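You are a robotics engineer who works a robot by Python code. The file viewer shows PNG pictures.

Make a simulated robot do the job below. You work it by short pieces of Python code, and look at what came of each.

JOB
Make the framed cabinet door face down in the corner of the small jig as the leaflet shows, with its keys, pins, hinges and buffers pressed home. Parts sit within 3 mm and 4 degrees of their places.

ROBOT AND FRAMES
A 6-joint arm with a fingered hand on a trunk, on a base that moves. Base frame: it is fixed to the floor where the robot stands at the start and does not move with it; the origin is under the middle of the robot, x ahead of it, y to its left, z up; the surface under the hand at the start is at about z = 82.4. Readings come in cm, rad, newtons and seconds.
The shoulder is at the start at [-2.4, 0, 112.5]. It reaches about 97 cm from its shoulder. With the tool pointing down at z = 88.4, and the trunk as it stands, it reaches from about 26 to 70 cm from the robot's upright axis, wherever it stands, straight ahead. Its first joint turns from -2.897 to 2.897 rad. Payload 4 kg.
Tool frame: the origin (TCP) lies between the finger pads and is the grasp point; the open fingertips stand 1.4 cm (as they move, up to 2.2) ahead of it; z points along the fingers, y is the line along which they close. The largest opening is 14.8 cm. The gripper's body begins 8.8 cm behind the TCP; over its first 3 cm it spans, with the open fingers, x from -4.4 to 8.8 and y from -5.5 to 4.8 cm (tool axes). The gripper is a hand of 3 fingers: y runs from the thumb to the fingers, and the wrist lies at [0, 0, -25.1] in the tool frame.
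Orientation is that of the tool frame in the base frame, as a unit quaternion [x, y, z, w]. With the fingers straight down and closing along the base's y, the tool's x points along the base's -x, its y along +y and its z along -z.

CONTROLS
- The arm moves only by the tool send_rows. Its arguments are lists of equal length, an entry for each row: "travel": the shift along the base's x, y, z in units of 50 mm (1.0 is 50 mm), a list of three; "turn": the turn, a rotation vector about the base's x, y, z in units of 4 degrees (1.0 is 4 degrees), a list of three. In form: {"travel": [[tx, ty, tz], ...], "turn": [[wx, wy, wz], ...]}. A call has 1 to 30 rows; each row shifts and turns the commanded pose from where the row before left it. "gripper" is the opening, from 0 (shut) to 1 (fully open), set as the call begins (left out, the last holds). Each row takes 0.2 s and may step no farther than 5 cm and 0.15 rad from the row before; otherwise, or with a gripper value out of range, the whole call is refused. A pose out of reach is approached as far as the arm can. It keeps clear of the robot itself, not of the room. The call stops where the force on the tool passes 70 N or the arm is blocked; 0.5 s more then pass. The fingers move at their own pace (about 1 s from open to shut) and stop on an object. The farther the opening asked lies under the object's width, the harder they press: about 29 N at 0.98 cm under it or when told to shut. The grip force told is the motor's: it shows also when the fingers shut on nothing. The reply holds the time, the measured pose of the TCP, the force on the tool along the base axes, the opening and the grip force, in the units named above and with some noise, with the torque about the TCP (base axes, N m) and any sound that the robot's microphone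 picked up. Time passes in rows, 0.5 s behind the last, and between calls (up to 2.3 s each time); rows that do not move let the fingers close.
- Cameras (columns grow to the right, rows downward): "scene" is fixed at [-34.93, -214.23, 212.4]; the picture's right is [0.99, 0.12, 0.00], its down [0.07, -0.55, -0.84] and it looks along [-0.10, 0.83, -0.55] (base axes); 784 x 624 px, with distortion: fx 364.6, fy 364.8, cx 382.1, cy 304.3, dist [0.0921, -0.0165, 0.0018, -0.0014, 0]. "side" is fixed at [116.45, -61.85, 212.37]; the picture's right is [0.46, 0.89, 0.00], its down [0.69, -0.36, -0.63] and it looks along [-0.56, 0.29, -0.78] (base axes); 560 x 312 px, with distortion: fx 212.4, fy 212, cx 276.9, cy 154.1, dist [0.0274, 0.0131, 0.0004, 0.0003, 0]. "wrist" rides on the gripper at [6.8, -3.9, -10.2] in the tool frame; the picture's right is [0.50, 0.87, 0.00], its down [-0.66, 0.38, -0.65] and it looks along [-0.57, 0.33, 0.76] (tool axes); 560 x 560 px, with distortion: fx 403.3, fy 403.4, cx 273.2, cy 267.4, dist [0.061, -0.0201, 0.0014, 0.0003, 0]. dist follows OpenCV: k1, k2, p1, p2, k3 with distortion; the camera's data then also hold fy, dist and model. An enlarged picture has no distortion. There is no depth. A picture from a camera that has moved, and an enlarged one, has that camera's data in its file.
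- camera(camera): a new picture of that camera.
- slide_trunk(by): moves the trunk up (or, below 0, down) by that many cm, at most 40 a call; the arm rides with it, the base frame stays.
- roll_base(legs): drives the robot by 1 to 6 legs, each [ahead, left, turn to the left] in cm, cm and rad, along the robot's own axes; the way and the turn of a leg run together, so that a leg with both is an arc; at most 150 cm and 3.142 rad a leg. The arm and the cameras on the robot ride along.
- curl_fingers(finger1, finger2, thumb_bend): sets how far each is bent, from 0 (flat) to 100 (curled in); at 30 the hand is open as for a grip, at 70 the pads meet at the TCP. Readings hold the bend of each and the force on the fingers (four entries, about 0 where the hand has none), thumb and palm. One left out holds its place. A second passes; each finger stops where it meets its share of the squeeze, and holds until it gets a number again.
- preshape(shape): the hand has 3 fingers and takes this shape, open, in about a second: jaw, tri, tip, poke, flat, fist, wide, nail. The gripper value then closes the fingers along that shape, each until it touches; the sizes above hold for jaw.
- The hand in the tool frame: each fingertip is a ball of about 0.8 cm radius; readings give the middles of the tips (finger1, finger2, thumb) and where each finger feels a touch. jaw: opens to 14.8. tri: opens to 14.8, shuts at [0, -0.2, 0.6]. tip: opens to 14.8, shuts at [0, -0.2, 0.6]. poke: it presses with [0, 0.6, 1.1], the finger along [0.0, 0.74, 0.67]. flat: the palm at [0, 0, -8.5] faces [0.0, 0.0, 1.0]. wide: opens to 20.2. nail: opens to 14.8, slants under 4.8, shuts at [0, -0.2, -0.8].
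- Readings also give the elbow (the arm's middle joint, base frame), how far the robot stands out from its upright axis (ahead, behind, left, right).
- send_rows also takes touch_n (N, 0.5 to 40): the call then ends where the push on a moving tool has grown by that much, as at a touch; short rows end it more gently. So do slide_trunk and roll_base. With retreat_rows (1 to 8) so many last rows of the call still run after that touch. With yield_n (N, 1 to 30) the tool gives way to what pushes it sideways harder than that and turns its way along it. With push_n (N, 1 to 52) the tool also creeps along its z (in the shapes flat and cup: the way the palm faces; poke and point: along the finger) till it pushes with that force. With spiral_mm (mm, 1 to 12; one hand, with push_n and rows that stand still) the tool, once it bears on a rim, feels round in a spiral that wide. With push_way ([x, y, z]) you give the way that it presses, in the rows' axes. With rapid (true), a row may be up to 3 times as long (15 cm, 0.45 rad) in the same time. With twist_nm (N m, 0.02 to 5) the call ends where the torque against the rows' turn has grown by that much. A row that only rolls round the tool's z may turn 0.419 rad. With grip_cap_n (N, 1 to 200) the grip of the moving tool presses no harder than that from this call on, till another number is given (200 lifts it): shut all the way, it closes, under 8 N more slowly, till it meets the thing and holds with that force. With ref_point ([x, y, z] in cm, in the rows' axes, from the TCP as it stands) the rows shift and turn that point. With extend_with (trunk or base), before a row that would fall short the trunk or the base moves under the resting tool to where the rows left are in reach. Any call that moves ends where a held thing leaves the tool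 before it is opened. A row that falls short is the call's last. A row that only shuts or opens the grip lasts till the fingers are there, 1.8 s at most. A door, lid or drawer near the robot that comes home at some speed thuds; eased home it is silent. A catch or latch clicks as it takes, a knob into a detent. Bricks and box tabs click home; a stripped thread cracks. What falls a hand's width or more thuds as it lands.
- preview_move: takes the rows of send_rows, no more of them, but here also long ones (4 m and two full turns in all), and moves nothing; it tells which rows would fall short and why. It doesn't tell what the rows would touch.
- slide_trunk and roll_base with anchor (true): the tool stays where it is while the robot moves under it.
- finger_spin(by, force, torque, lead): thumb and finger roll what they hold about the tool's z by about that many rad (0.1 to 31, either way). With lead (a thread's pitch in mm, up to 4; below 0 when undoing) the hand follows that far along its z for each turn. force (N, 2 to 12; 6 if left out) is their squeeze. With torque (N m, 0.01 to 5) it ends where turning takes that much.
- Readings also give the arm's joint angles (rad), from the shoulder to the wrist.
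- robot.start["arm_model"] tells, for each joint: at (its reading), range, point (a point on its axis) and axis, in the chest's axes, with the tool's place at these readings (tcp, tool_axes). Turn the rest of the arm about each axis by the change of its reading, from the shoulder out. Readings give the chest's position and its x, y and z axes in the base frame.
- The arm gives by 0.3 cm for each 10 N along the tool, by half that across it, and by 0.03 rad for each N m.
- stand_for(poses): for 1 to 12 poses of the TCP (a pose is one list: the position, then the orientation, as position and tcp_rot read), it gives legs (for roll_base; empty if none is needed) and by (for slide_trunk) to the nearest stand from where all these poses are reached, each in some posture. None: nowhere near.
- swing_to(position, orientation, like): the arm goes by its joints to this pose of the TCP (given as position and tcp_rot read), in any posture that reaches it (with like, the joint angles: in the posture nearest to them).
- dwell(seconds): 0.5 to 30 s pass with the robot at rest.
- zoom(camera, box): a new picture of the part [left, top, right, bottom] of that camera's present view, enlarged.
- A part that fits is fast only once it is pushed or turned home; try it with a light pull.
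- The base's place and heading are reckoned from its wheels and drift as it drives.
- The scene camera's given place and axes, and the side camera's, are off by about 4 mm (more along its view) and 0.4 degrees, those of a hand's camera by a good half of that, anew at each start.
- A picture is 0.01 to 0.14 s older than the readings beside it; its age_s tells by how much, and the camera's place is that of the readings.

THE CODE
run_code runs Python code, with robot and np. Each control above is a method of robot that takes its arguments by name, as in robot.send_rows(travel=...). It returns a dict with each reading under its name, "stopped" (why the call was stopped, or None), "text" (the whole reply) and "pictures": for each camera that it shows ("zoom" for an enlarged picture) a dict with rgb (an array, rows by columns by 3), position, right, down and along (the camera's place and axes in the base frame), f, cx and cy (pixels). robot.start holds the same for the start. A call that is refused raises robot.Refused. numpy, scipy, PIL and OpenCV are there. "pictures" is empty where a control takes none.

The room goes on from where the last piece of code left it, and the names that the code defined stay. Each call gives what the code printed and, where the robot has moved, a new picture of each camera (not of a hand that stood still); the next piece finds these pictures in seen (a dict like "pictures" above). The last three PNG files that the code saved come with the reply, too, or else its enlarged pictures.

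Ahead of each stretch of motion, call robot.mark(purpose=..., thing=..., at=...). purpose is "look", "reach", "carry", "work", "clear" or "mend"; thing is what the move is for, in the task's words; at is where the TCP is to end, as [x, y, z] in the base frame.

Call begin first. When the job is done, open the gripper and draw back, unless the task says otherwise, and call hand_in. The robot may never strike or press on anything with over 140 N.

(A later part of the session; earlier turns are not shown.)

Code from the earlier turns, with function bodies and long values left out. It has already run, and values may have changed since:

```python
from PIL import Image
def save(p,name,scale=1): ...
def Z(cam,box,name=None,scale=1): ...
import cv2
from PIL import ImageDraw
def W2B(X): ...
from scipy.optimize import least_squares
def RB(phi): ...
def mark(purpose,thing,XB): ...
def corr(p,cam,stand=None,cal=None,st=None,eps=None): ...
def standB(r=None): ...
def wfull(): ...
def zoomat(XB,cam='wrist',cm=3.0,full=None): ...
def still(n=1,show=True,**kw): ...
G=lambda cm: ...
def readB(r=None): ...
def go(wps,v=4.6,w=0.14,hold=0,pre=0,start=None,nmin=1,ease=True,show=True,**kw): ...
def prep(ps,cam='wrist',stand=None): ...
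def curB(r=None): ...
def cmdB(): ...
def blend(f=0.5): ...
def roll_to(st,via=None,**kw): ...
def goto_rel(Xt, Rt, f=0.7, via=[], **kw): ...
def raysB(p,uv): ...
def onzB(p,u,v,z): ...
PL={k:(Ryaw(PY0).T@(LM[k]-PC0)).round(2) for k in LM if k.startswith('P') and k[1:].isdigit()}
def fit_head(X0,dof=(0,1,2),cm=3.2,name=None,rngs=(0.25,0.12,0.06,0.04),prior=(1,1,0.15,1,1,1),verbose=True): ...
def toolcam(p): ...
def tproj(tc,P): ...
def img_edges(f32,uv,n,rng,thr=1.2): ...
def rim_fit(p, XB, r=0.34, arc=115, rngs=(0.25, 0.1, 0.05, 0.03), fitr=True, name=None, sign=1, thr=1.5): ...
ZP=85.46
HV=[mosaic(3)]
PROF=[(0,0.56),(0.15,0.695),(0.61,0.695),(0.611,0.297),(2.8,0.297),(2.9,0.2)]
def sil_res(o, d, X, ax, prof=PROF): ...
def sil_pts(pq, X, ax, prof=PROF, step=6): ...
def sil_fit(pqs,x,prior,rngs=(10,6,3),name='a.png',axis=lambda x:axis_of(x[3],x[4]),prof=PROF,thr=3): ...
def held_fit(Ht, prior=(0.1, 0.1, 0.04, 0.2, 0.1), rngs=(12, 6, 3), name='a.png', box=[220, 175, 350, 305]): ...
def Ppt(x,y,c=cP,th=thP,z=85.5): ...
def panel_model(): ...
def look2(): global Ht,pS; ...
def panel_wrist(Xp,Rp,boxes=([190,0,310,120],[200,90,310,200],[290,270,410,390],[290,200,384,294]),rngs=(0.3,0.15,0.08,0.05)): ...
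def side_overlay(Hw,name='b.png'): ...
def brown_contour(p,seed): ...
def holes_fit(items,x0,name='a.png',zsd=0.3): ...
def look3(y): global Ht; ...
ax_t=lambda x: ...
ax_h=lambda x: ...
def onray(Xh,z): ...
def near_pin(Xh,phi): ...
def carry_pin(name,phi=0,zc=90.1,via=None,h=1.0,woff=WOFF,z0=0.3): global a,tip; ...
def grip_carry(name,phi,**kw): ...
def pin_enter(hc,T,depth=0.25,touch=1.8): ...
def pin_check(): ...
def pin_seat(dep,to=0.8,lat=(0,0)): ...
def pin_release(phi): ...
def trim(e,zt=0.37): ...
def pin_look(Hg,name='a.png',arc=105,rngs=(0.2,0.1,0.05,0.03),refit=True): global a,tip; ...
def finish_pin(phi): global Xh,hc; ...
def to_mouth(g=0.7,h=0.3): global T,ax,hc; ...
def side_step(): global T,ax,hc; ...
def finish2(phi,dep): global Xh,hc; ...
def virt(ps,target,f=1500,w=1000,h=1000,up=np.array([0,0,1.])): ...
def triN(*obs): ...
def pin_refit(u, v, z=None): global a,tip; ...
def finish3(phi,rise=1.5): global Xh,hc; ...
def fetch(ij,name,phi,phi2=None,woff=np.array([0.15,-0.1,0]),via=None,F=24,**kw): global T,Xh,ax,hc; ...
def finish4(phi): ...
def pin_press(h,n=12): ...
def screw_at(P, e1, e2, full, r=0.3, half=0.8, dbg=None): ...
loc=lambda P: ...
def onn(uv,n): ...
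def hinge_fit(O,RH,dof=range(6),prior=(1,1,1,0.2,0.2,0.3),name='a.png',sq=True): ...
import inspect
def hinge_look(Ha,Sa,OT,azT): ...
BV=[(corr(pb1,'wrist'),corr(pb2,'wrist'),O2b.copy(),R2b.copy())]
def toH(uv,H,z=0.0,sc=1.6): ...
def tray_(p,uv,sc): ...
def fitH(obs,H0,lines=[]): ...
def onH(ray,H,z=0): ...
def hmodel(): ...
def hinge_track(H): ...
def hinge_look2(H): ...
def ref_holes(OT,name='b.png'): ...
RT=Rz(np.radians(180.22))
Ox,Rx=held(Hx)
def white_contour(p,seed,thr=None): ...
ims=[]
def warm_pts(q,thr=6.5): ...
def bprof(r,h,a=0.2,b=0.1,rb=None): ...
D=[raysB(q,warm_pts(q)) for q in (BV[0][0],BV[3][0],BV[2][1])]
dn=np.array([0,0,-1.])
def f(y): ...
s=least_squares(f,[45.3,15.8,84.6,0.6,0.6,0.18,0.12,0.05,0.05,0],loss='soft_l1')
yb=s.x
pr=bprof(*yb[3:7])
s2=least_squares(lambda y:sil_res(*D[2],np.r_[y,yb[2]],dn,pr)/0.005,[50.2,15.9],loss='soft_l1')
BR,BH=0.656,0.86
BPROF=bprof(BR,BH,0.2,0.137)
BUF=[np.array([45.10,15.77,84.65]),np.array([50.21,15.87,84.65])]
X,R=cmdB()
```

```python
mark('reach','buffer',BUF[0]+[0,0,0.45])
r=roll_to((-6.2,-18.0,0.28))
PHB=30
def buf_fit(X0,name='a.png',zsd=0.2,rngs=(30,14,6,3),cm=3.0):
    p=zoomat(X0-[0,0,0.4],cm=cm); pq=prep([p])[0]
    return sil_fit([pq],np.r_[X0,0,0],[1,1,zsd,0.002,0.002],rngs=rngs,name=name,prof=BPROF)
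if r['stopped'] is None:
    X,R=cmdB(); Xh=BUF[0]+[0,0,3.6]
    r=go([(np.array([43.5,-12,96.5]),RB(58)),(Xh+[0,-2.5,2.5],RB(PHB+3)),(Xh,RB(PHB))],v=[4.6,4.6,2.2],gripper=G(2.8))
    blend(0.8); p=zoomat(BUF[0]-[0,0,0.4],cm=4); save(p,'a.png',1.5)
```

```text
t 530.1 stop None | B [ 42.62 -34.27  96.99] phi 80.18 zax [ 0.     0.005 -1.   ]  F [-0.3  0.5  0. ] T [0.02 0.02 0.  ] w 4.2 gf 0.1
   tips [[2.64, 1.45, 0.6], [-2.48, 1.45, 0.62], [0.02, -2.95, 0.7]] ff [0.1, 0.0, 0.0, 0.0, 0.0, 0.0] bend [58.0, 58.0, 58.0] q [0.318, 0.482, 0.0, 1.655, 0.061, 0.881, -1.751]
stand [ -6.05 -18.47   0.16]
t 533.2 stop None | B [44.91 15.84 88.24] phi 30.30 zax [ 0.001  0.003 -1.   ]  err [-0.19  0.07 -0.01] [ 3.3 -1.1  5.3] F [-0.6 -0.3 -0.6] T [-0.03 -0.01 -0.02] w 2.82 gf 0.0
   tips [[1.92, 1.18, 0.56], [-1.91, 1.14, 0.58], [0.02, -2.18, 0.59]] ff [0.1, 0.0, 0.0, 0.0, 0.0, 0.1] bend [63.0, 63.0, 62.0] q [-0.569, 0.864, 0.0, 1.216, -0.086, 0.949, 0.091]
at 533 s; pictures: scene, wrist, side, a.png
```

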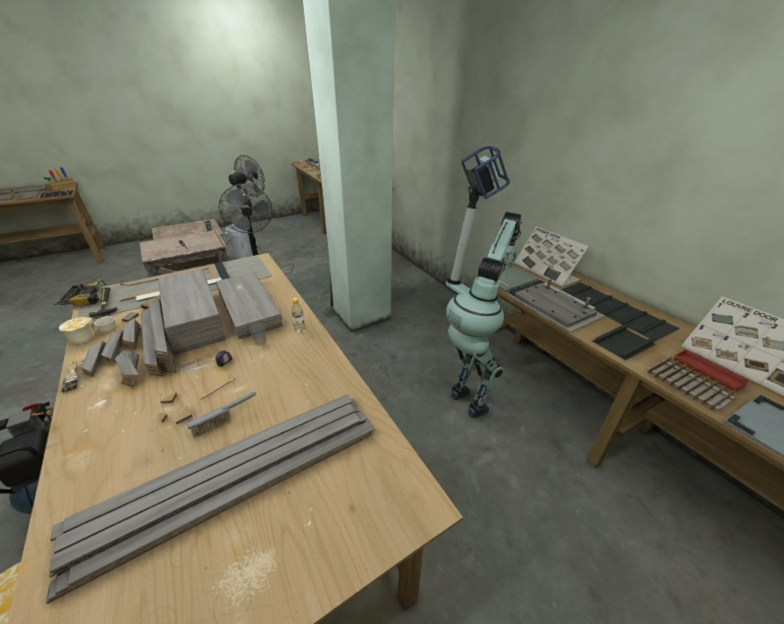

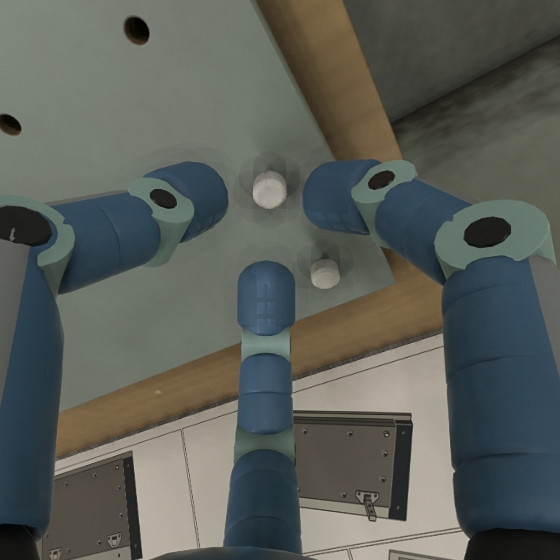

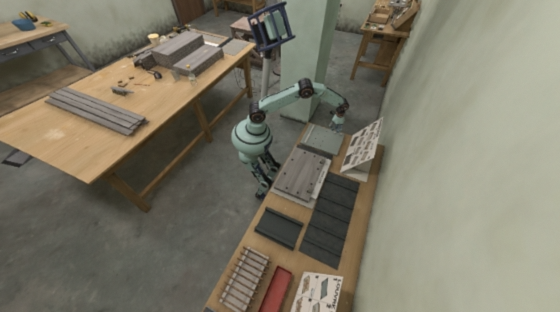

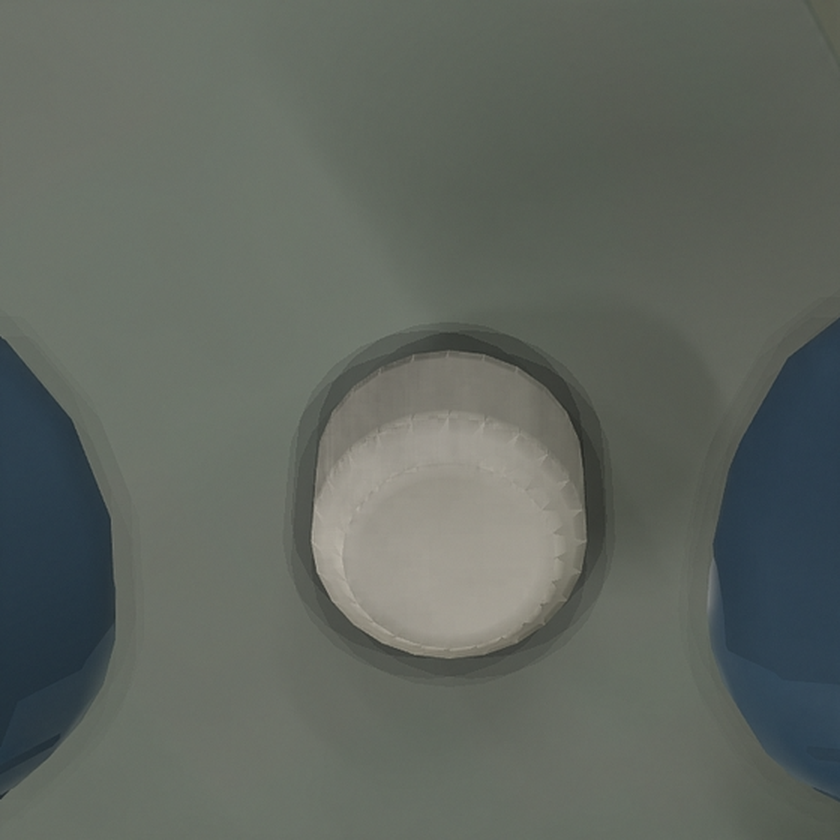

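```python
axf=lambda x:np.array([x[3],x[4],-1.])/np.linalg.norm([x[3],x[4],1.])
def buf_fit(X0,name='a.png',zsd=0.2,rngs=(14,8,4,3),cm=3.0,tilt=(0,0),tsd=0.002,prof=None):
    p=zoomat(X0-[0,0,0.4],cm=cm); pq=prep([p])[0]
    return sil_fit([pq],np.r_[X0,tilt],[1,1,zsd,tsd,tsd],rngs=rngs,name=name,prof=prof or BPROF,axis=axf)
def buf_warm(X0,name='a.png',zsd=0.2,cm=3.0):
    p=zoomat(X0-[0,0,0.4],cm=cm); q=corr(p,'wrist'); Q=warm_pts(q,thr=7); o,d=raysB(q,Q)
    s=least_squares(lambda y:np.r_[sil_res(o,d,y,dn,BPROF)/0.006,(y[2]-X0[2])/zsd*3],X0,loss='soft_l1'); print('buf',s.x.round(3),'n',len(Q),'med',np.median(abs(s.fun)).round(2))
    if name:
        im=Image.fromarray(np.clip(q['rgb']*1.4,0,255).astype(np.uint8)).resize((840,840),Image.LANCZOS); dr=ImageDraw.Draw(im)
        for u,v in (sil_pts(q,s.x,dn,BPROF)[0]+0.5)*1.5-0.5: dr.ellipse([u-1.5,v-1.5,u+1.5,v+1.5],fill=(255,0,0))
        im.save(name)
    return s.x,(o,d)
full=wfull(); q=corr(full,'wrist'); g1=onzB(q,269,194,84.6); g2=onzB(q,325,277,84.6); print(g1,g2)
B1,d1=buf_warm(g1,'a.png'); B2,d2=buf_warm(g2,'b.png')
s=least_squares(lambda y:np.r_[sil_res(*d1,y[:3],dn,bprof(BR,y[5],y[6],y[7]))/0.006,sil_res(*d2,np.r_[y[3:5],y[2]],dn,bprof(BR,y[5],y[6],y[7]))/0.006],np.r_[B1,B2[:2],0.86,0.2,0.137],loss='soft_l1'); print(s.x.round(3),np.median(abs(s.fun)), np.linalg.norm(s.x[:2]-s.x[3:5]))
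for uv in ((136,30),):
    h=onzB(q,*uv,83.62); rim_fit(zoomat(h,cm=3,full=full),h,r=0.344,name='c.png')
print(curB()[0],readB()[0])
```

```text
[45.50170774 15.64717145 84.6       ] [50.47167168 15.70213821 84.6       ]
buf [45.589 15.621 84.675] n 160 med 0.19
buf [50.742 15.626 84.588] n 135 med 0.94
[45.578 15.628 84.688 50.655 15.655  0.844  0.194  0.19 ] 0.26086940331461933 5.0776120995769665
rim [38.992 14.651  0.383] n 47 inl 45
[44.91182078 15.84133208 88.24438558] [44.94076239 15.86978893 88.15      ]
at 533 s; pictures: a.png, b.png, c.png
```

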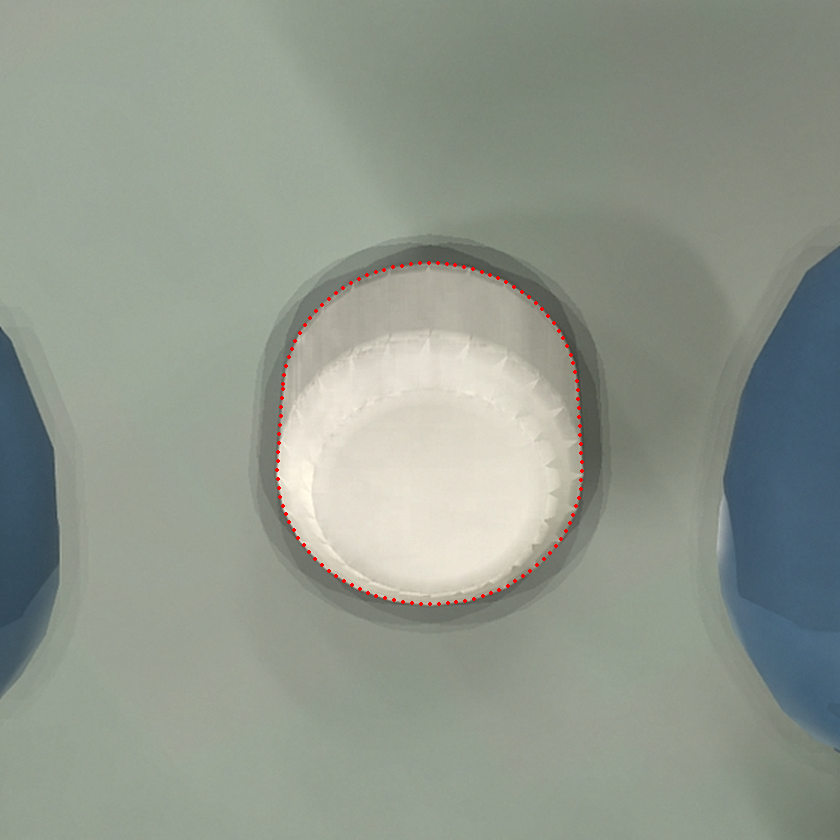

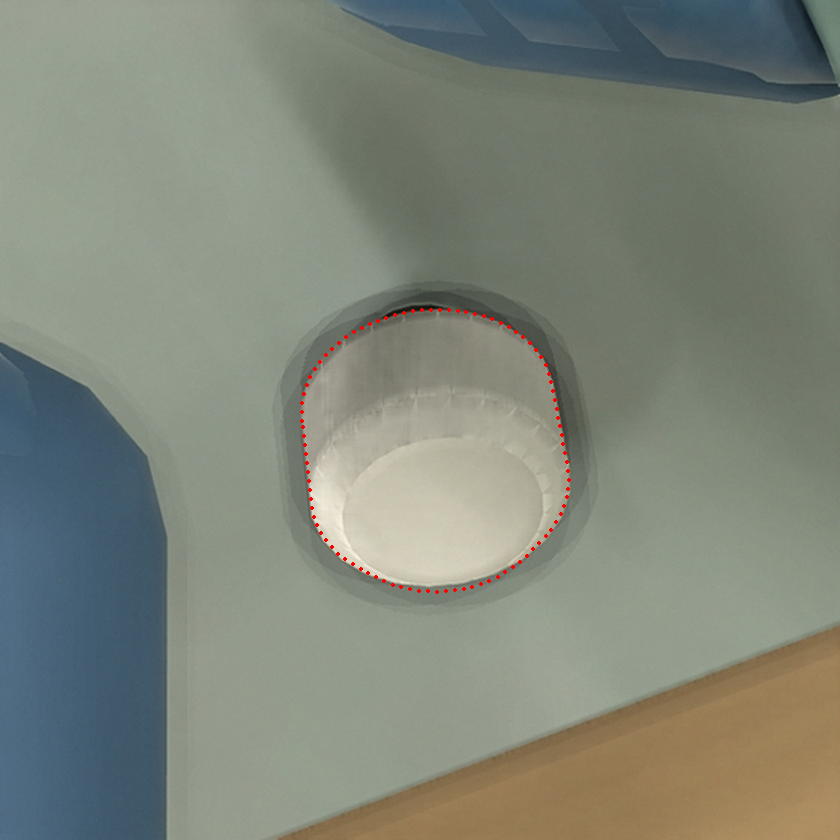

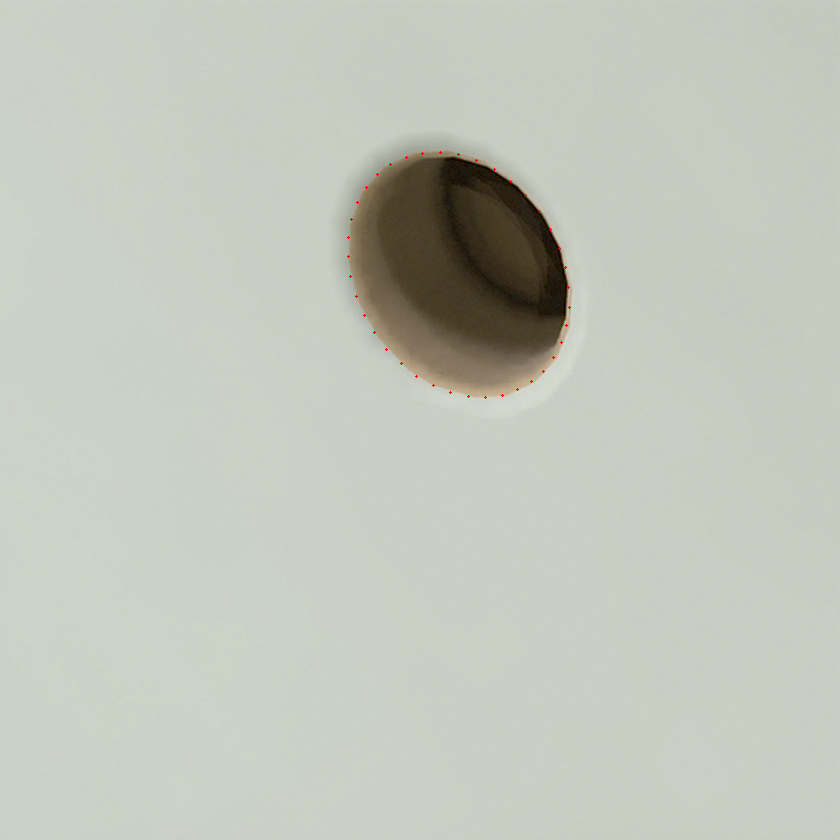

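```python
BPROF=bprof(BR,0.85,0.195,0.17); BUF[1]=np.array([50.66,15.655,84.65])
def near_buf(B,phi,zt=0.47):
    R=RB(phi); Xt=B+[0,0,zt]-R@np.array([-0.02,0.08,0]); mark('reach','buffer',Xt)
    goto_rel(Xt,phi,f=1.0,via=[Xt+[0,0,1.2]],v=[1.2,0.5],gripper=G(2.2),touch_n=3)
    X2=buf_fit(B,'a.png',zsd=0.15,rngs=(30,14,6,3))[:3]; X,R=curB(); e=R.T@(X2-X); print('at',X.round(2),'head in tool',e.round(2)); return X2,e
B1b,e=near_buf(B1,PHB)
```

```text
t 535.0 stop None | B [45.69 15.51 85.28] phi 29.88 zax [-0.002 -0.006 -1.   ]  err [ 0.13 -0.08  0.17] [-5.4  1.8 -1.5] F [0.3 0.1 0. ] T [-0.01 -0.01  0.02] w 2.26 gf 0.0
   tips [[1.59, 0.95, 0.63], [-1.65, 0.94, 0.58], [0.03, -2.01, 0.5]] ff [0.0, 0.0, 0.0, 0.0, 0.1, 0.0] bend [64.0, 64.0, 64.0] q [-0.557, 0.929, 0.0, 1.182, -0.089, 0.927, 0.091]
sil [45.701 15.625 84.794] [ 0. -0.] n 141 med 0.001
at [45.69 15.51 85.28] head in tool [0.09 0.07 0.48]
at 535 s; pictures: scene, wrist, side, a.png
```

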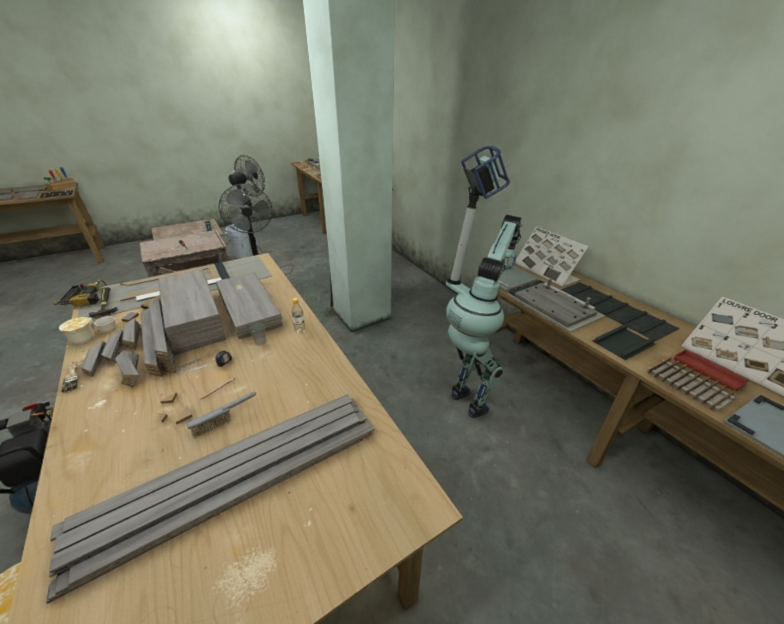

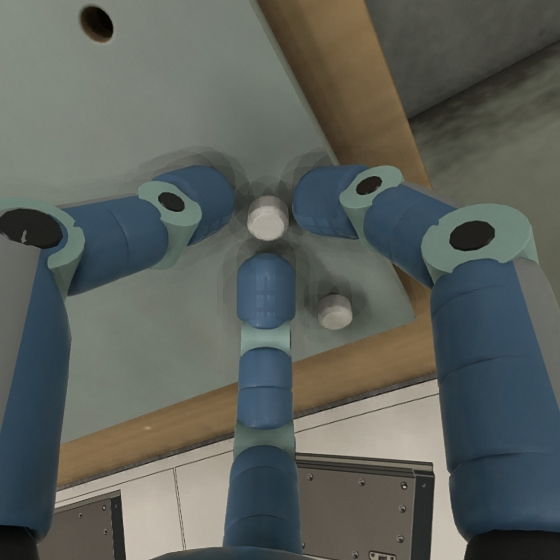

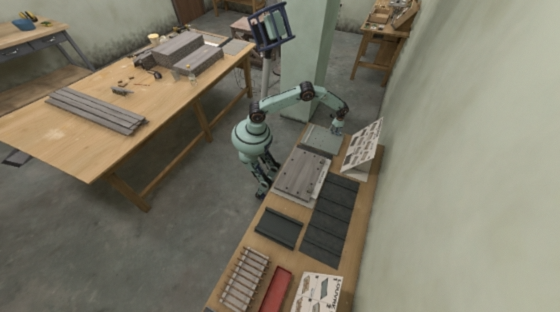

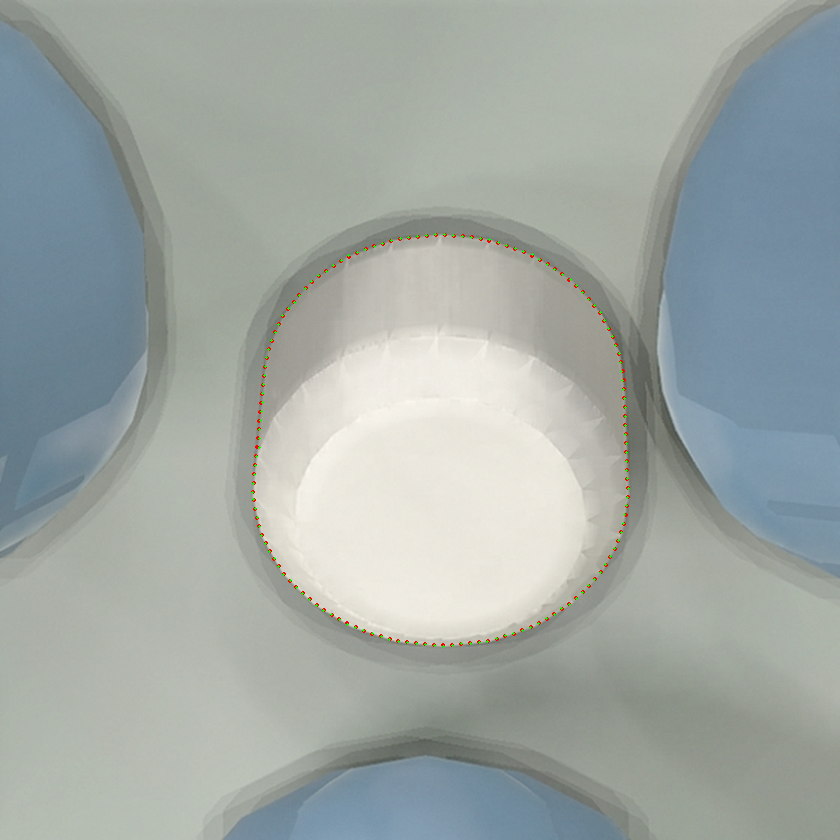

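```python
X,R=cmdB(); r=go([(X+R@np.array([0.05,0,0.15]),R)],v=0.15,ease=False,touch_n=2)
r=still(3,gripper=0,grip_cap_n=7)
x=buf_fit(B1b,'a.png',zsd=0.1,rngs=(14,6,3),tsd=0.03); X,R=curB(); print(R.T@(x[:3]-X),R.T@axf(x))
```

```text
t 536.2 stop stopped in row 2: the force on the tool changed by as much as was asked; the commanded pose now lies on the row's line, as far along as the tool got | B [45.53 15.7  85.16] phi 29.89 zax [-0.004 -0.002 -1.   ]  F [ 0.7 -0.3  0. ] T [ 0.01  0.01 -0.03] w 2.3 gf 0.1
   tips [[1.67, 0.86, 0.59], [-1.59, 0.96, 0.6], [0.03, -2.01, 0.5]] ff [0.1, 0.2, 0.0, 0.0, 0.1, 0.0] bend [64.0, 64.0, 64.0] q [-0.559, 0.93, 0.0, 1.18, -0.089, 0.925, 0.093]
   >> stopped in row 2: the force on the tool changed by as much as was asked; the commanded pose now lies on the row's line, as far along as the tool got
t 537.5 stop None | B [45.51 15.71 85.15] phi 29.90 zax [-0.004 -0.002 -1.   ]  err [-0.07  0.01  0.04] [-0.3  0.4  0.1] F [-0.9 -0.2 -0.1] T [0.01 0.01 0.01] w 0.91 gf 7.1
   tips [[1.05, 0.64, 0.65], [-0.91, 0.6, 0.44], [0.01, -1.22, 0.54]] ff [6.7, 5.8, 0.0, 0.0, 6.8, 0.0] bend [67.0, 69.0, 68.0] q [-0.559, 0.93, 0.0, 1.18, -0.089, 0.925, 0.093]
   >> mean force: [-0.08, 0.09, 0.93]
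   >> touch: [[0.67, 0.39, 0.55], [-0.43, 0.27, 0.54], [0.12, -0.59, 0.66]]
sil [45.639 15.746 84.835] [-0.1  0.1] n 26 med 0.001
[-0.0310666   0.13588362  0.3135475 ] [0.00182421 0.00296143 0.99999395]
at 538 s; pictures: scene, wrist, side, a.png
```

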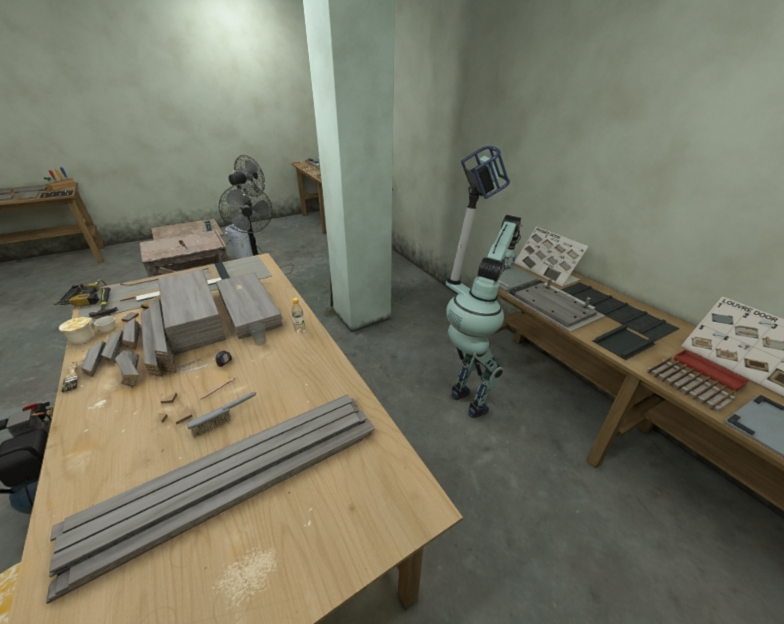

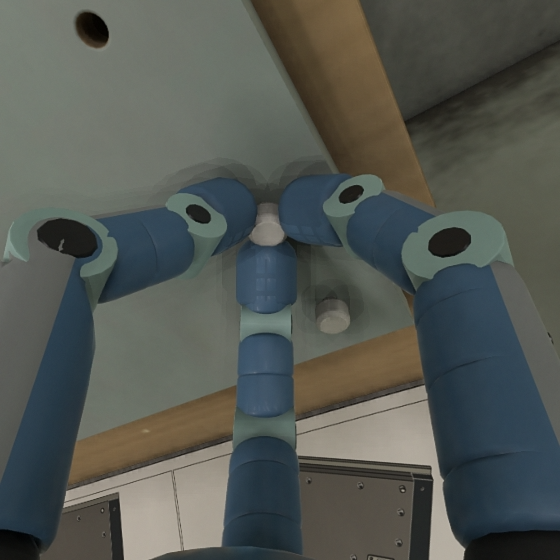

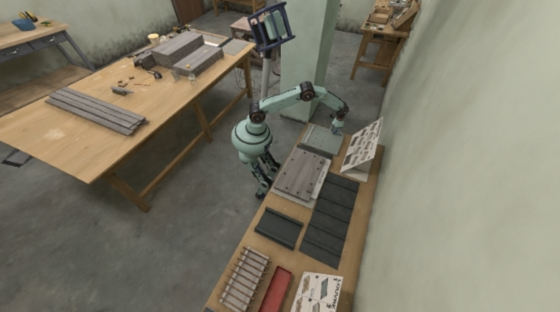

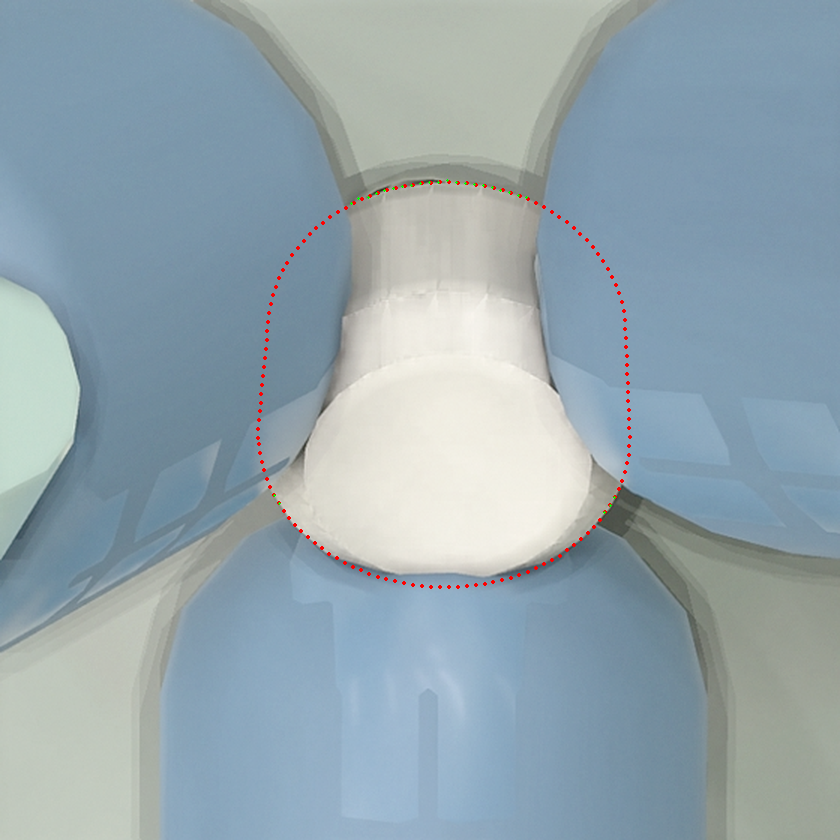

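```python
print(Ppt(*PL['P9'][:2]),Ppt(*PL['P2'][:2]))
def carry_buf(H,phi,zc=90.0,via=None):
    X,R=cmdB(); Xt=np.r_[H[:2],ZP+3.2]-RB(phi)@np.array([-0.03,0.1,0]); mark('carry','buffer',Xt-[0,0,1.8])
    d=(np.r_[via[0],0] if via else Xt)-X; d[2]=0; d/=np.linalg.norm(d); d2=Xt-(np.r_[via[-1],0] if via else X); d2[2]=0; d2/=np.linalg.norm(d2)
    wp=[(X+[0,0,1.3],R),(X+0.8*d+[0,0,3.0],R),(np.r_[(X+4*d)[:2],zc],R)]+[(np.r_[v,zc],phi) for v in (via or [])]+[(np.r_[(Xt-2*d2)[:2],zc],phi),(Xt,phi)]
    r=go(wp,v=[0.8,1.8,3.0]+[4.4]*(len(wp)-4)+[1.5],hold=1); blend(0.5); return r
H9=np.r_[np.array(Ppt(*PL['P9'][:2]))[:2]+[0.4,-0.2],ZP]
r=carry_buf(H9,PHB)
p=Z('wrist',[220,150,314,244],'a.png',1.5); p=Z('wrist',[220,180,314,274],'b.png',1.5)
```

```text
[ 24.24008398 -16.9646898   85.5       ] [ 24.43014864 -51.35416603  85.5       ]
t 540.9 stop None | B [ 24.64 -17.52  88.66] phi 29.94 zax [ 0.005 -0.002 -1.   ]  err [ 0.1  -0.33  0.  ] [-1.9 -4.8 -1. ] F [ 0.5 -0.4 -0.9] T [ 0.02 -0.04 -0.02] w 0.9 gf 6.8
   tips [[1.09, 0.75, 0.48], [-1.1, 0.5, 0.51], [0.01, -1.22, 0.54]] ff [6.5, 5.2, 0.0, 0.1, 7.4, 0.1] bend [68.0, 69.0, 68.0] q [-0.026, 0.279, 0.0, 2.41, -0.014, 0.314, -0.476]
   >> touch: [[0.68, 0.3, 0.52], [-0.51, 0.28, 0.56], [0.11, -0.63, 0.61]]
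at 541 s; pictures: scene, wrist, side, a.png, b.png
```

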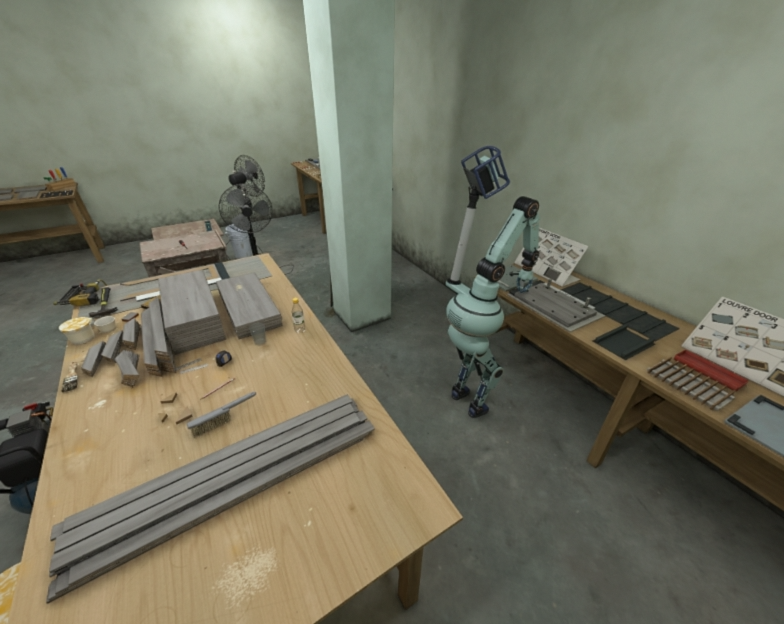

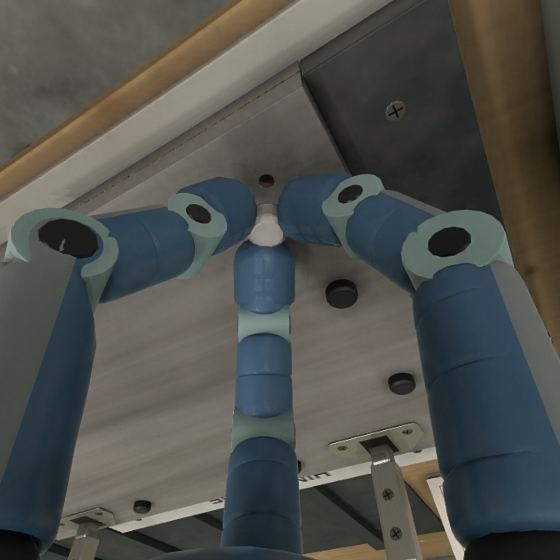

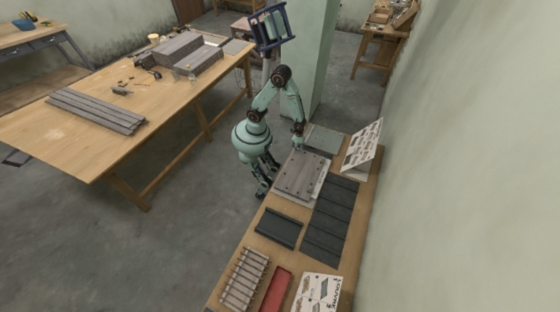

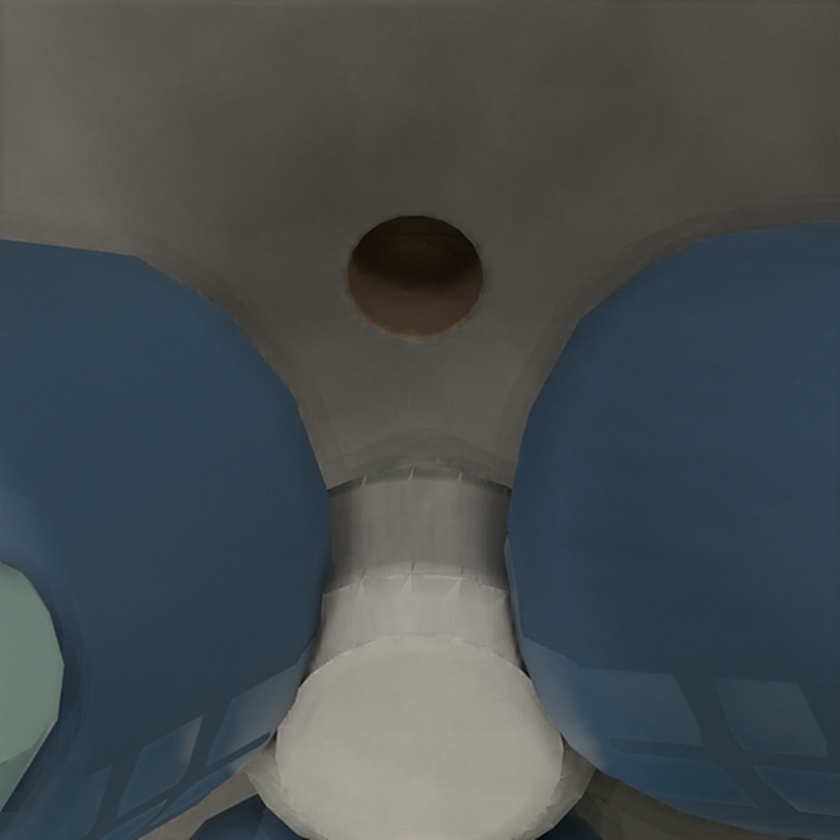

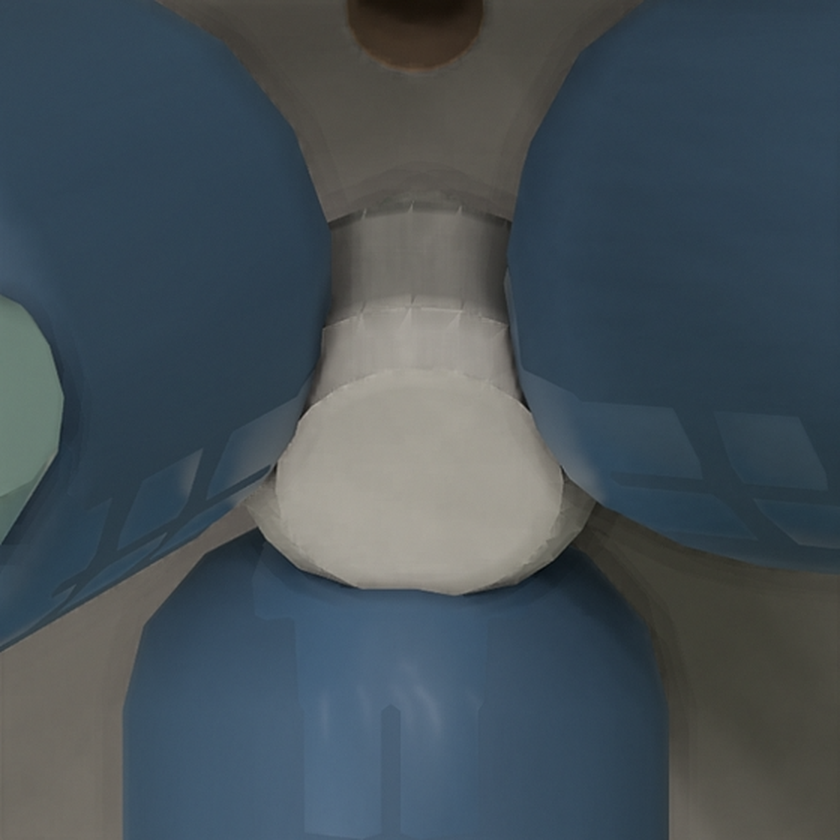

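```python
BBOX=[220,180,314,274]
def buf_circ(x,o,L=None):
    ax=np.array([x[3],x[4],1.]); ax/=np.linalg.norm(ax); e1=o-x[:3]; e1-=ax*(e1@ax); e1/=np.linalg.norm(e1); e2=np.cross(ax,e1); out=[]
    for h,r,ts in ((0,0.5,np.r_[np.linspace(-60,60,17),np.linspace(80,125,7),np.linspace(-80,-125,7)]),(0.155,0.65,np.linspace(-22,22,11)),(0.8,0.65,np.r_[np.linspace(-24,-12,5),np.linspace(12,24,5)]),(0.155,0.65,np.r_[np.linspace(100,125,6),np.linspace(-100,-125,6)])):
        t=np.radians(ts); N=np.cos(t)[:,None]*e1+np.sin(t)[:,None]*e2; T=-np.sin(t)[:,None]*e1+np.cos(t)[:,None]*e2; out.append((x[:3]+h*ax+r*0.996*N,T))
    return np.vstack([a for a,b in out]),np.vstack([b for a,b in out]),ax
def buf_hand(x0,sd=(0.1,0.1,0.1,0.1,0.1),rngs=(12,6,3,2.5),name='b.png'):
    pz=robot.zoom(camera='wrist',box=BBOX)['pictures']['zoom']; tc=toolcam(pz); f32=cv2.GaussianBlur(pz['rgb'].astype(np.float32),(0,0),0.8); x=np.array(x0,float)
    for rng in rngs:
        P,T,ax=buf_circ(x,tc[0]); U=tproj(tc,P); t2=tproj(tc,P+0.01*T)-U; t2/=np.linalg.norm(t2,axis=1,keepdims=True); n=np.c_[-t2[:,1],t2[:,0]]
        dd,ok=img_edges(f32,U,n,rng,thr=0.8); Q=U+dd[:,None]*n
        f=lambda y:np.r_[((tproj(tc,buf_circ(y,tc[0])[0])-Q)*n).sum(1)[ok]/max(0.7,rng/4),(y-x0)/np.array(sd)]
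        s=least_squares(f,x,loss='cauchy',x_scale=0.1); x=s.x
    e=s.fun[:-5]*0.7; P,T,ax=buf_circ(x,tc[0]); print('held',x[:3].round(3),'tilt',np.degrees(x[3:]).round(1),'n',ok.sum(),'inl',(abs(e)<1).sum(),'sd',np.sqrt(np.diag(np.linalg.inv(s.jac.T@s.jac))).round(3))
    if name:
        im=Image.fromarray(np.clip((pz['rgb']/255)**0.7*380,0,255).astype(np.uint8)).resize((1120,1120),Image.LANCZOS); dr=ImageDraw.Draw(im)
        for u,v in (tproj(tc,P)+0.5)*2-0.5: dr.ellipse([u-1.5,v-1.5,u+1.5,v+1.5],fill=(255,0,0))
        im.save(name)
    return x,ax,tc
xb,axb,tc=buf_hand(np.array([-0.02,0.12,0.33,0,0]))
full=wfull(); q=corr(full,'wrist'); h=onzB(q,266.5,181,ZP); rr=rim_fit(zoomat(h,cm=2.5,full=full),h,r=0.275,name='a.png',arc=170); print(rr)
```

```text
held [-0.078  0.136  0.362] tilt [-1.4  0.8] n 62 inl 43 sd [0.01  0.006 0.017 0.004 0.005]
rim [ 24.508 -17.414   0.275] n 47 inl 47
(array([ 24.50812615, -17.41413471,  85.46      ]), np.float64(0.2753151566466243))
at 541 s; pictures: b.png, a.png
```

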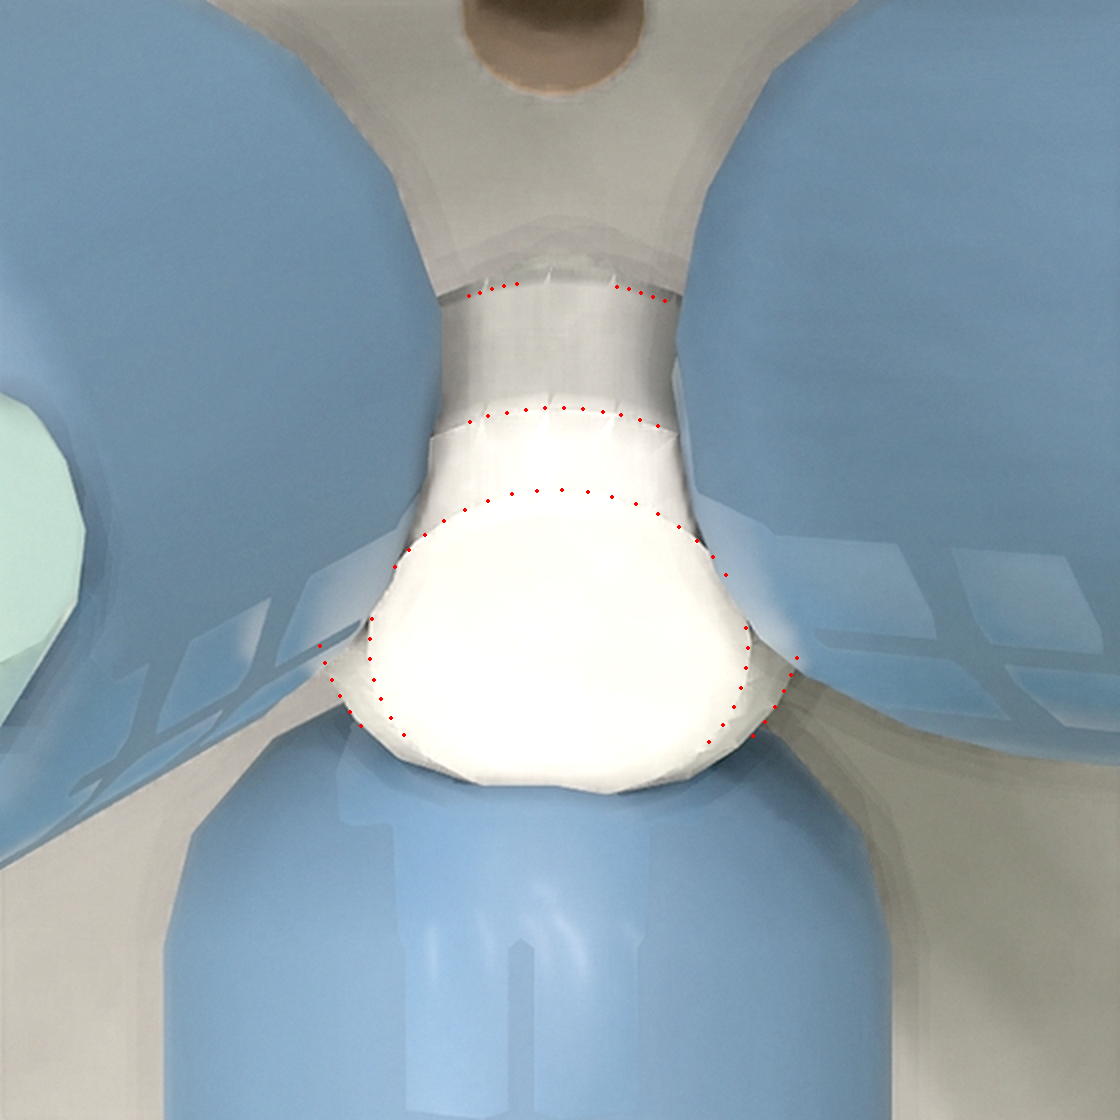

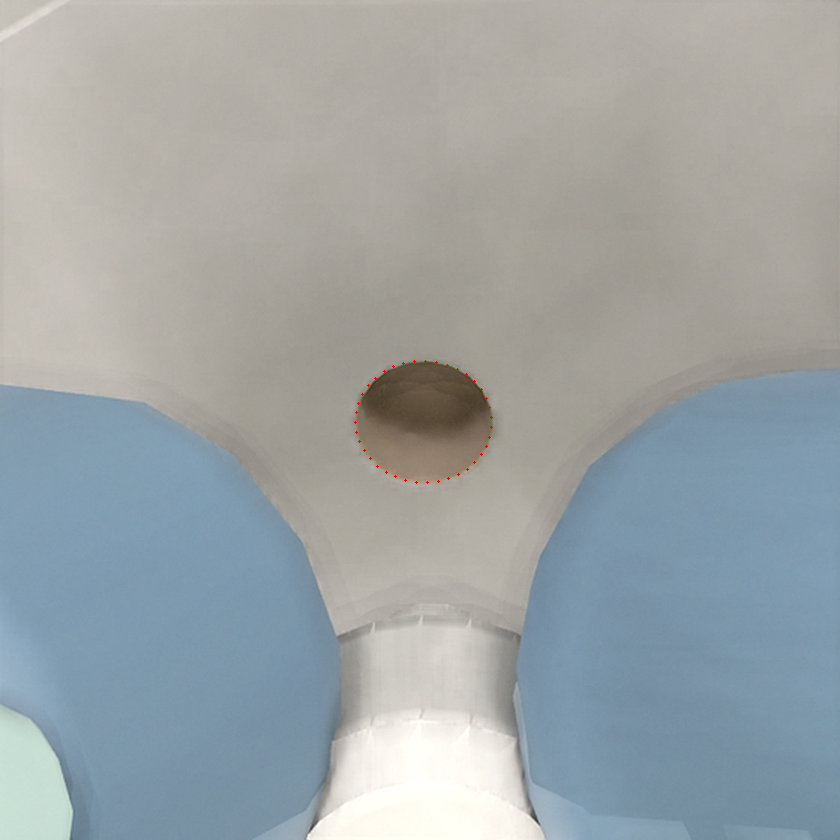

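```python
def stem_near(x,L,r=0.24):
    ax=np.array([x[3],x[4],1.]); ax/=np.linalg.norm(ax); e1=tc[0]-x[:3]; e1-=ax*(e1@ax); e1/=np.linalg.norm(e1); return x[:3]+L*ax+r*e1
for x in (xb,np.r_[xb[:3],0,0]):
    for L in (1.4,1.5,1.6,1.7): print(L,((tproj(tc,stem_near(x,L))+0.5)*2).round(1),end=' ')
    print()
pz=Z('wrist',BBOX); a_=pz['rgb'][100:170,220:340].astype(float); a_=(a_-a_.min())/(np.percentile(a_,90)-a_.min())*230; Image.fromarray(np.clip(a_,0,255).astype(np.uint8)).resize((960,560),Image.LANCZOS).save('a.png')
X,R=curB(); print(X,readB()[0]); T=X+R@(xb[:3]+1.6*axb); print(rr[0]-T)
Hp,_=fit_head(onzB(corr(wfull(),'wrist'),342,290,86.1),dof=(0,1),name='b.png'); print(Hp-rr[0],np.linalg.norm((Hp-rr[0])[:2]))
```

```text
1.4 [567.2 299.1] 1.5 [567.6 281.1] 1.6 [568.  263.3] 1.7 [568.4 245.7] 
1.4 [567.5 288.3] 1.5 [567.9 269.5] 1.6 [568.3 250.8] 1.7 [568.7 232.4] 
[ 24.63672742 -17.52275244  88.66024617] [ 24.71134047 -17.56867678  88.65      ]
[-0.33329202  0.13542911 -1.23949922]
few edges 3
[5.80802651 0.27480865 0.64      ] 5.814524205707154
at 541 s; pictures: a.png, b.png
```

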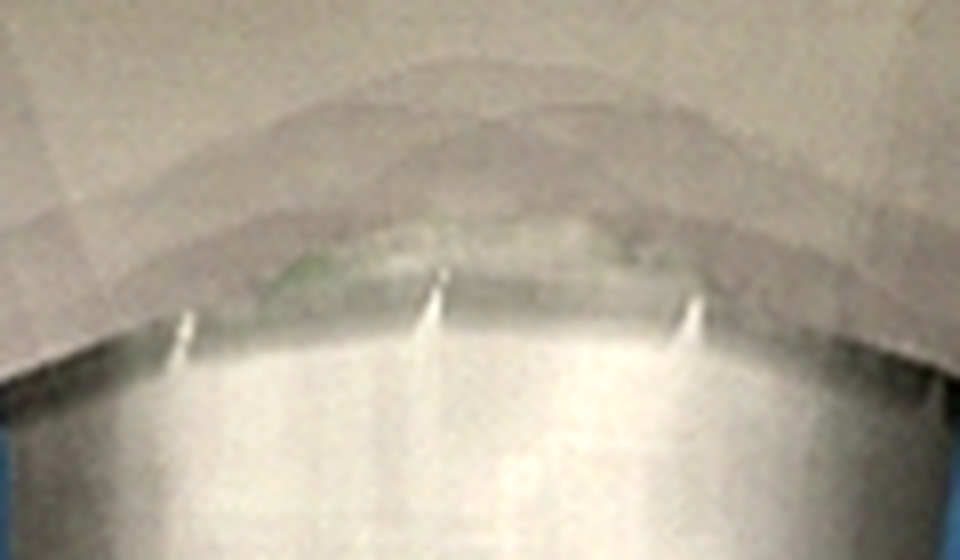

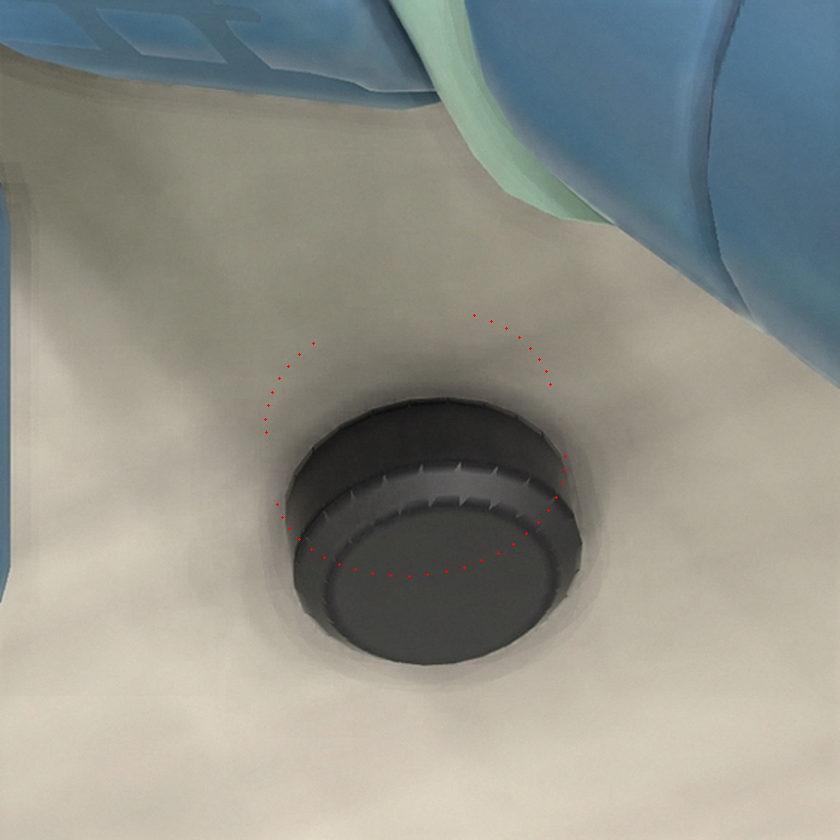

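```python
BL=1.68
def hole_ref(h,pin,Lp,arc=170,name='a.png',rngs=(0.25,0.1,0.05,0.03)):
    full=wfull(); cam=W2B(corr(full,'wrist')['position']); h=np.r_[h[:2],ZP]
    rr=rim_fit(zoomat(h,cm=2.5,full=full),h,r=0.275,name=name,arc=arc,fitr=False,rngs=rngs)
    if rr is None: return None
    h=rr[0]; Hp,info=fit_head(h+pin,dof=(0,1),verbose=False,rngs=(0.2,0.1,0.06,0.04)); k=Lp/np.linalg.norm((Hp-h)[:2]) if info is not None and info['inl']>12 else 1
    s=least_squares(lambda z:np.linalg.norm(((cam+(Hp-cam)*(cam[2]-z[0]-0.64)/(cam[2]-Hp[2]))-(cam+(h-cam)*(cam[2]-z[0])/(cam[2]-h[2])))[:2])-Lp,[ZP]); z=s.x[0] if k!=1 else ZP
    print('pin',(Hp-h).round(3),None if info is None else info['inl'],'z',round(z,3)); z=ZP+0.7*np.clip(z-ZP,-0.2,0.2)
    return cam+(h-cam)*(cam[2]-z)/(cam[2]-h[2])
def buf_tip():
    X,R=curB(); a_=np.r_[0.6*xb[3:],1.]; a_/=np.linalg.norm(a_); return X+R@(xb[:3]+BL*a_),R@a_
pin9=np.array([6.4,0.05,0.64]); hc=hole_ref(rr[0],pin9,6.40); T,ax=buf_tip(); print((hc-T).round(3),ax.round(3))
X,R=cmdB(); d=hc-T
r=go([(X+[0.75*d[0],0.75*d[1],d[2]+0.33],R)],v=0.35,touch_n=1.5)
xb,axb,tc=buf_hand(xb,sd=(0.05,0.05,0.03,0.05,0.05),name=None); hc=hole_ref(hc,pin9,6.40,arc=80,rngs=(0.2,0.1,0.05,0.03)); T,ax=buf_tip(); print((hc-T).round(3),ax.round(3))
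```

```text
rim [ 24.508 -17.414   0.275] n 47 inl 47
pin [6.411 0.101 0.64 ] 17 z 85.482
[-0.327  0.131 -1.143] [ 0.019 -0.011 -1.   ]
t 542.2 stop None | B [ 24.36 -17.27  87.67] phi 29.91 zax [ 0.007 -0.002 -1.   ]  err [ 0.   -0.01 -0.18] [-1.5 -4.4 -1.1] F [ 0.5 -1.   0.5] T [-0.01 -0.    0.03] w 0.9 gf 7.3
   tips [[1.09, 0.75, 0.48], [-1.1, 0.5, 0.51], [0.01, -1.22, 0.54]] ff [6.4, 5.2, 0.0, 0.0, 7.5, 0.0] bend [68.0, 69.0, 68.0] q [-0.031, 0.304, 0.0, 2.416, -0.023, 0.283, -0.464]
   >> touch: [[0.65, 0.32, 0.57], [-0.49, 0.26, 0.54], [0.09, -0.64, 0.59]]
held [0.012 0.087 0.225] tilt [ 1.  -0.8] n 63 inl 50 sd [0.009 0.005 0.015 0.004 0.004]
rim [ 24.382 -17.271   0.275] n 47 inl 47
pin [6.386 0.093 0.64 ] 19 z 85.437
[-0.032 -0.06  -0.317] [-0.005  0.002 -1.   ]
at 542 s; pictures: scene, wrist, side, a.png
```

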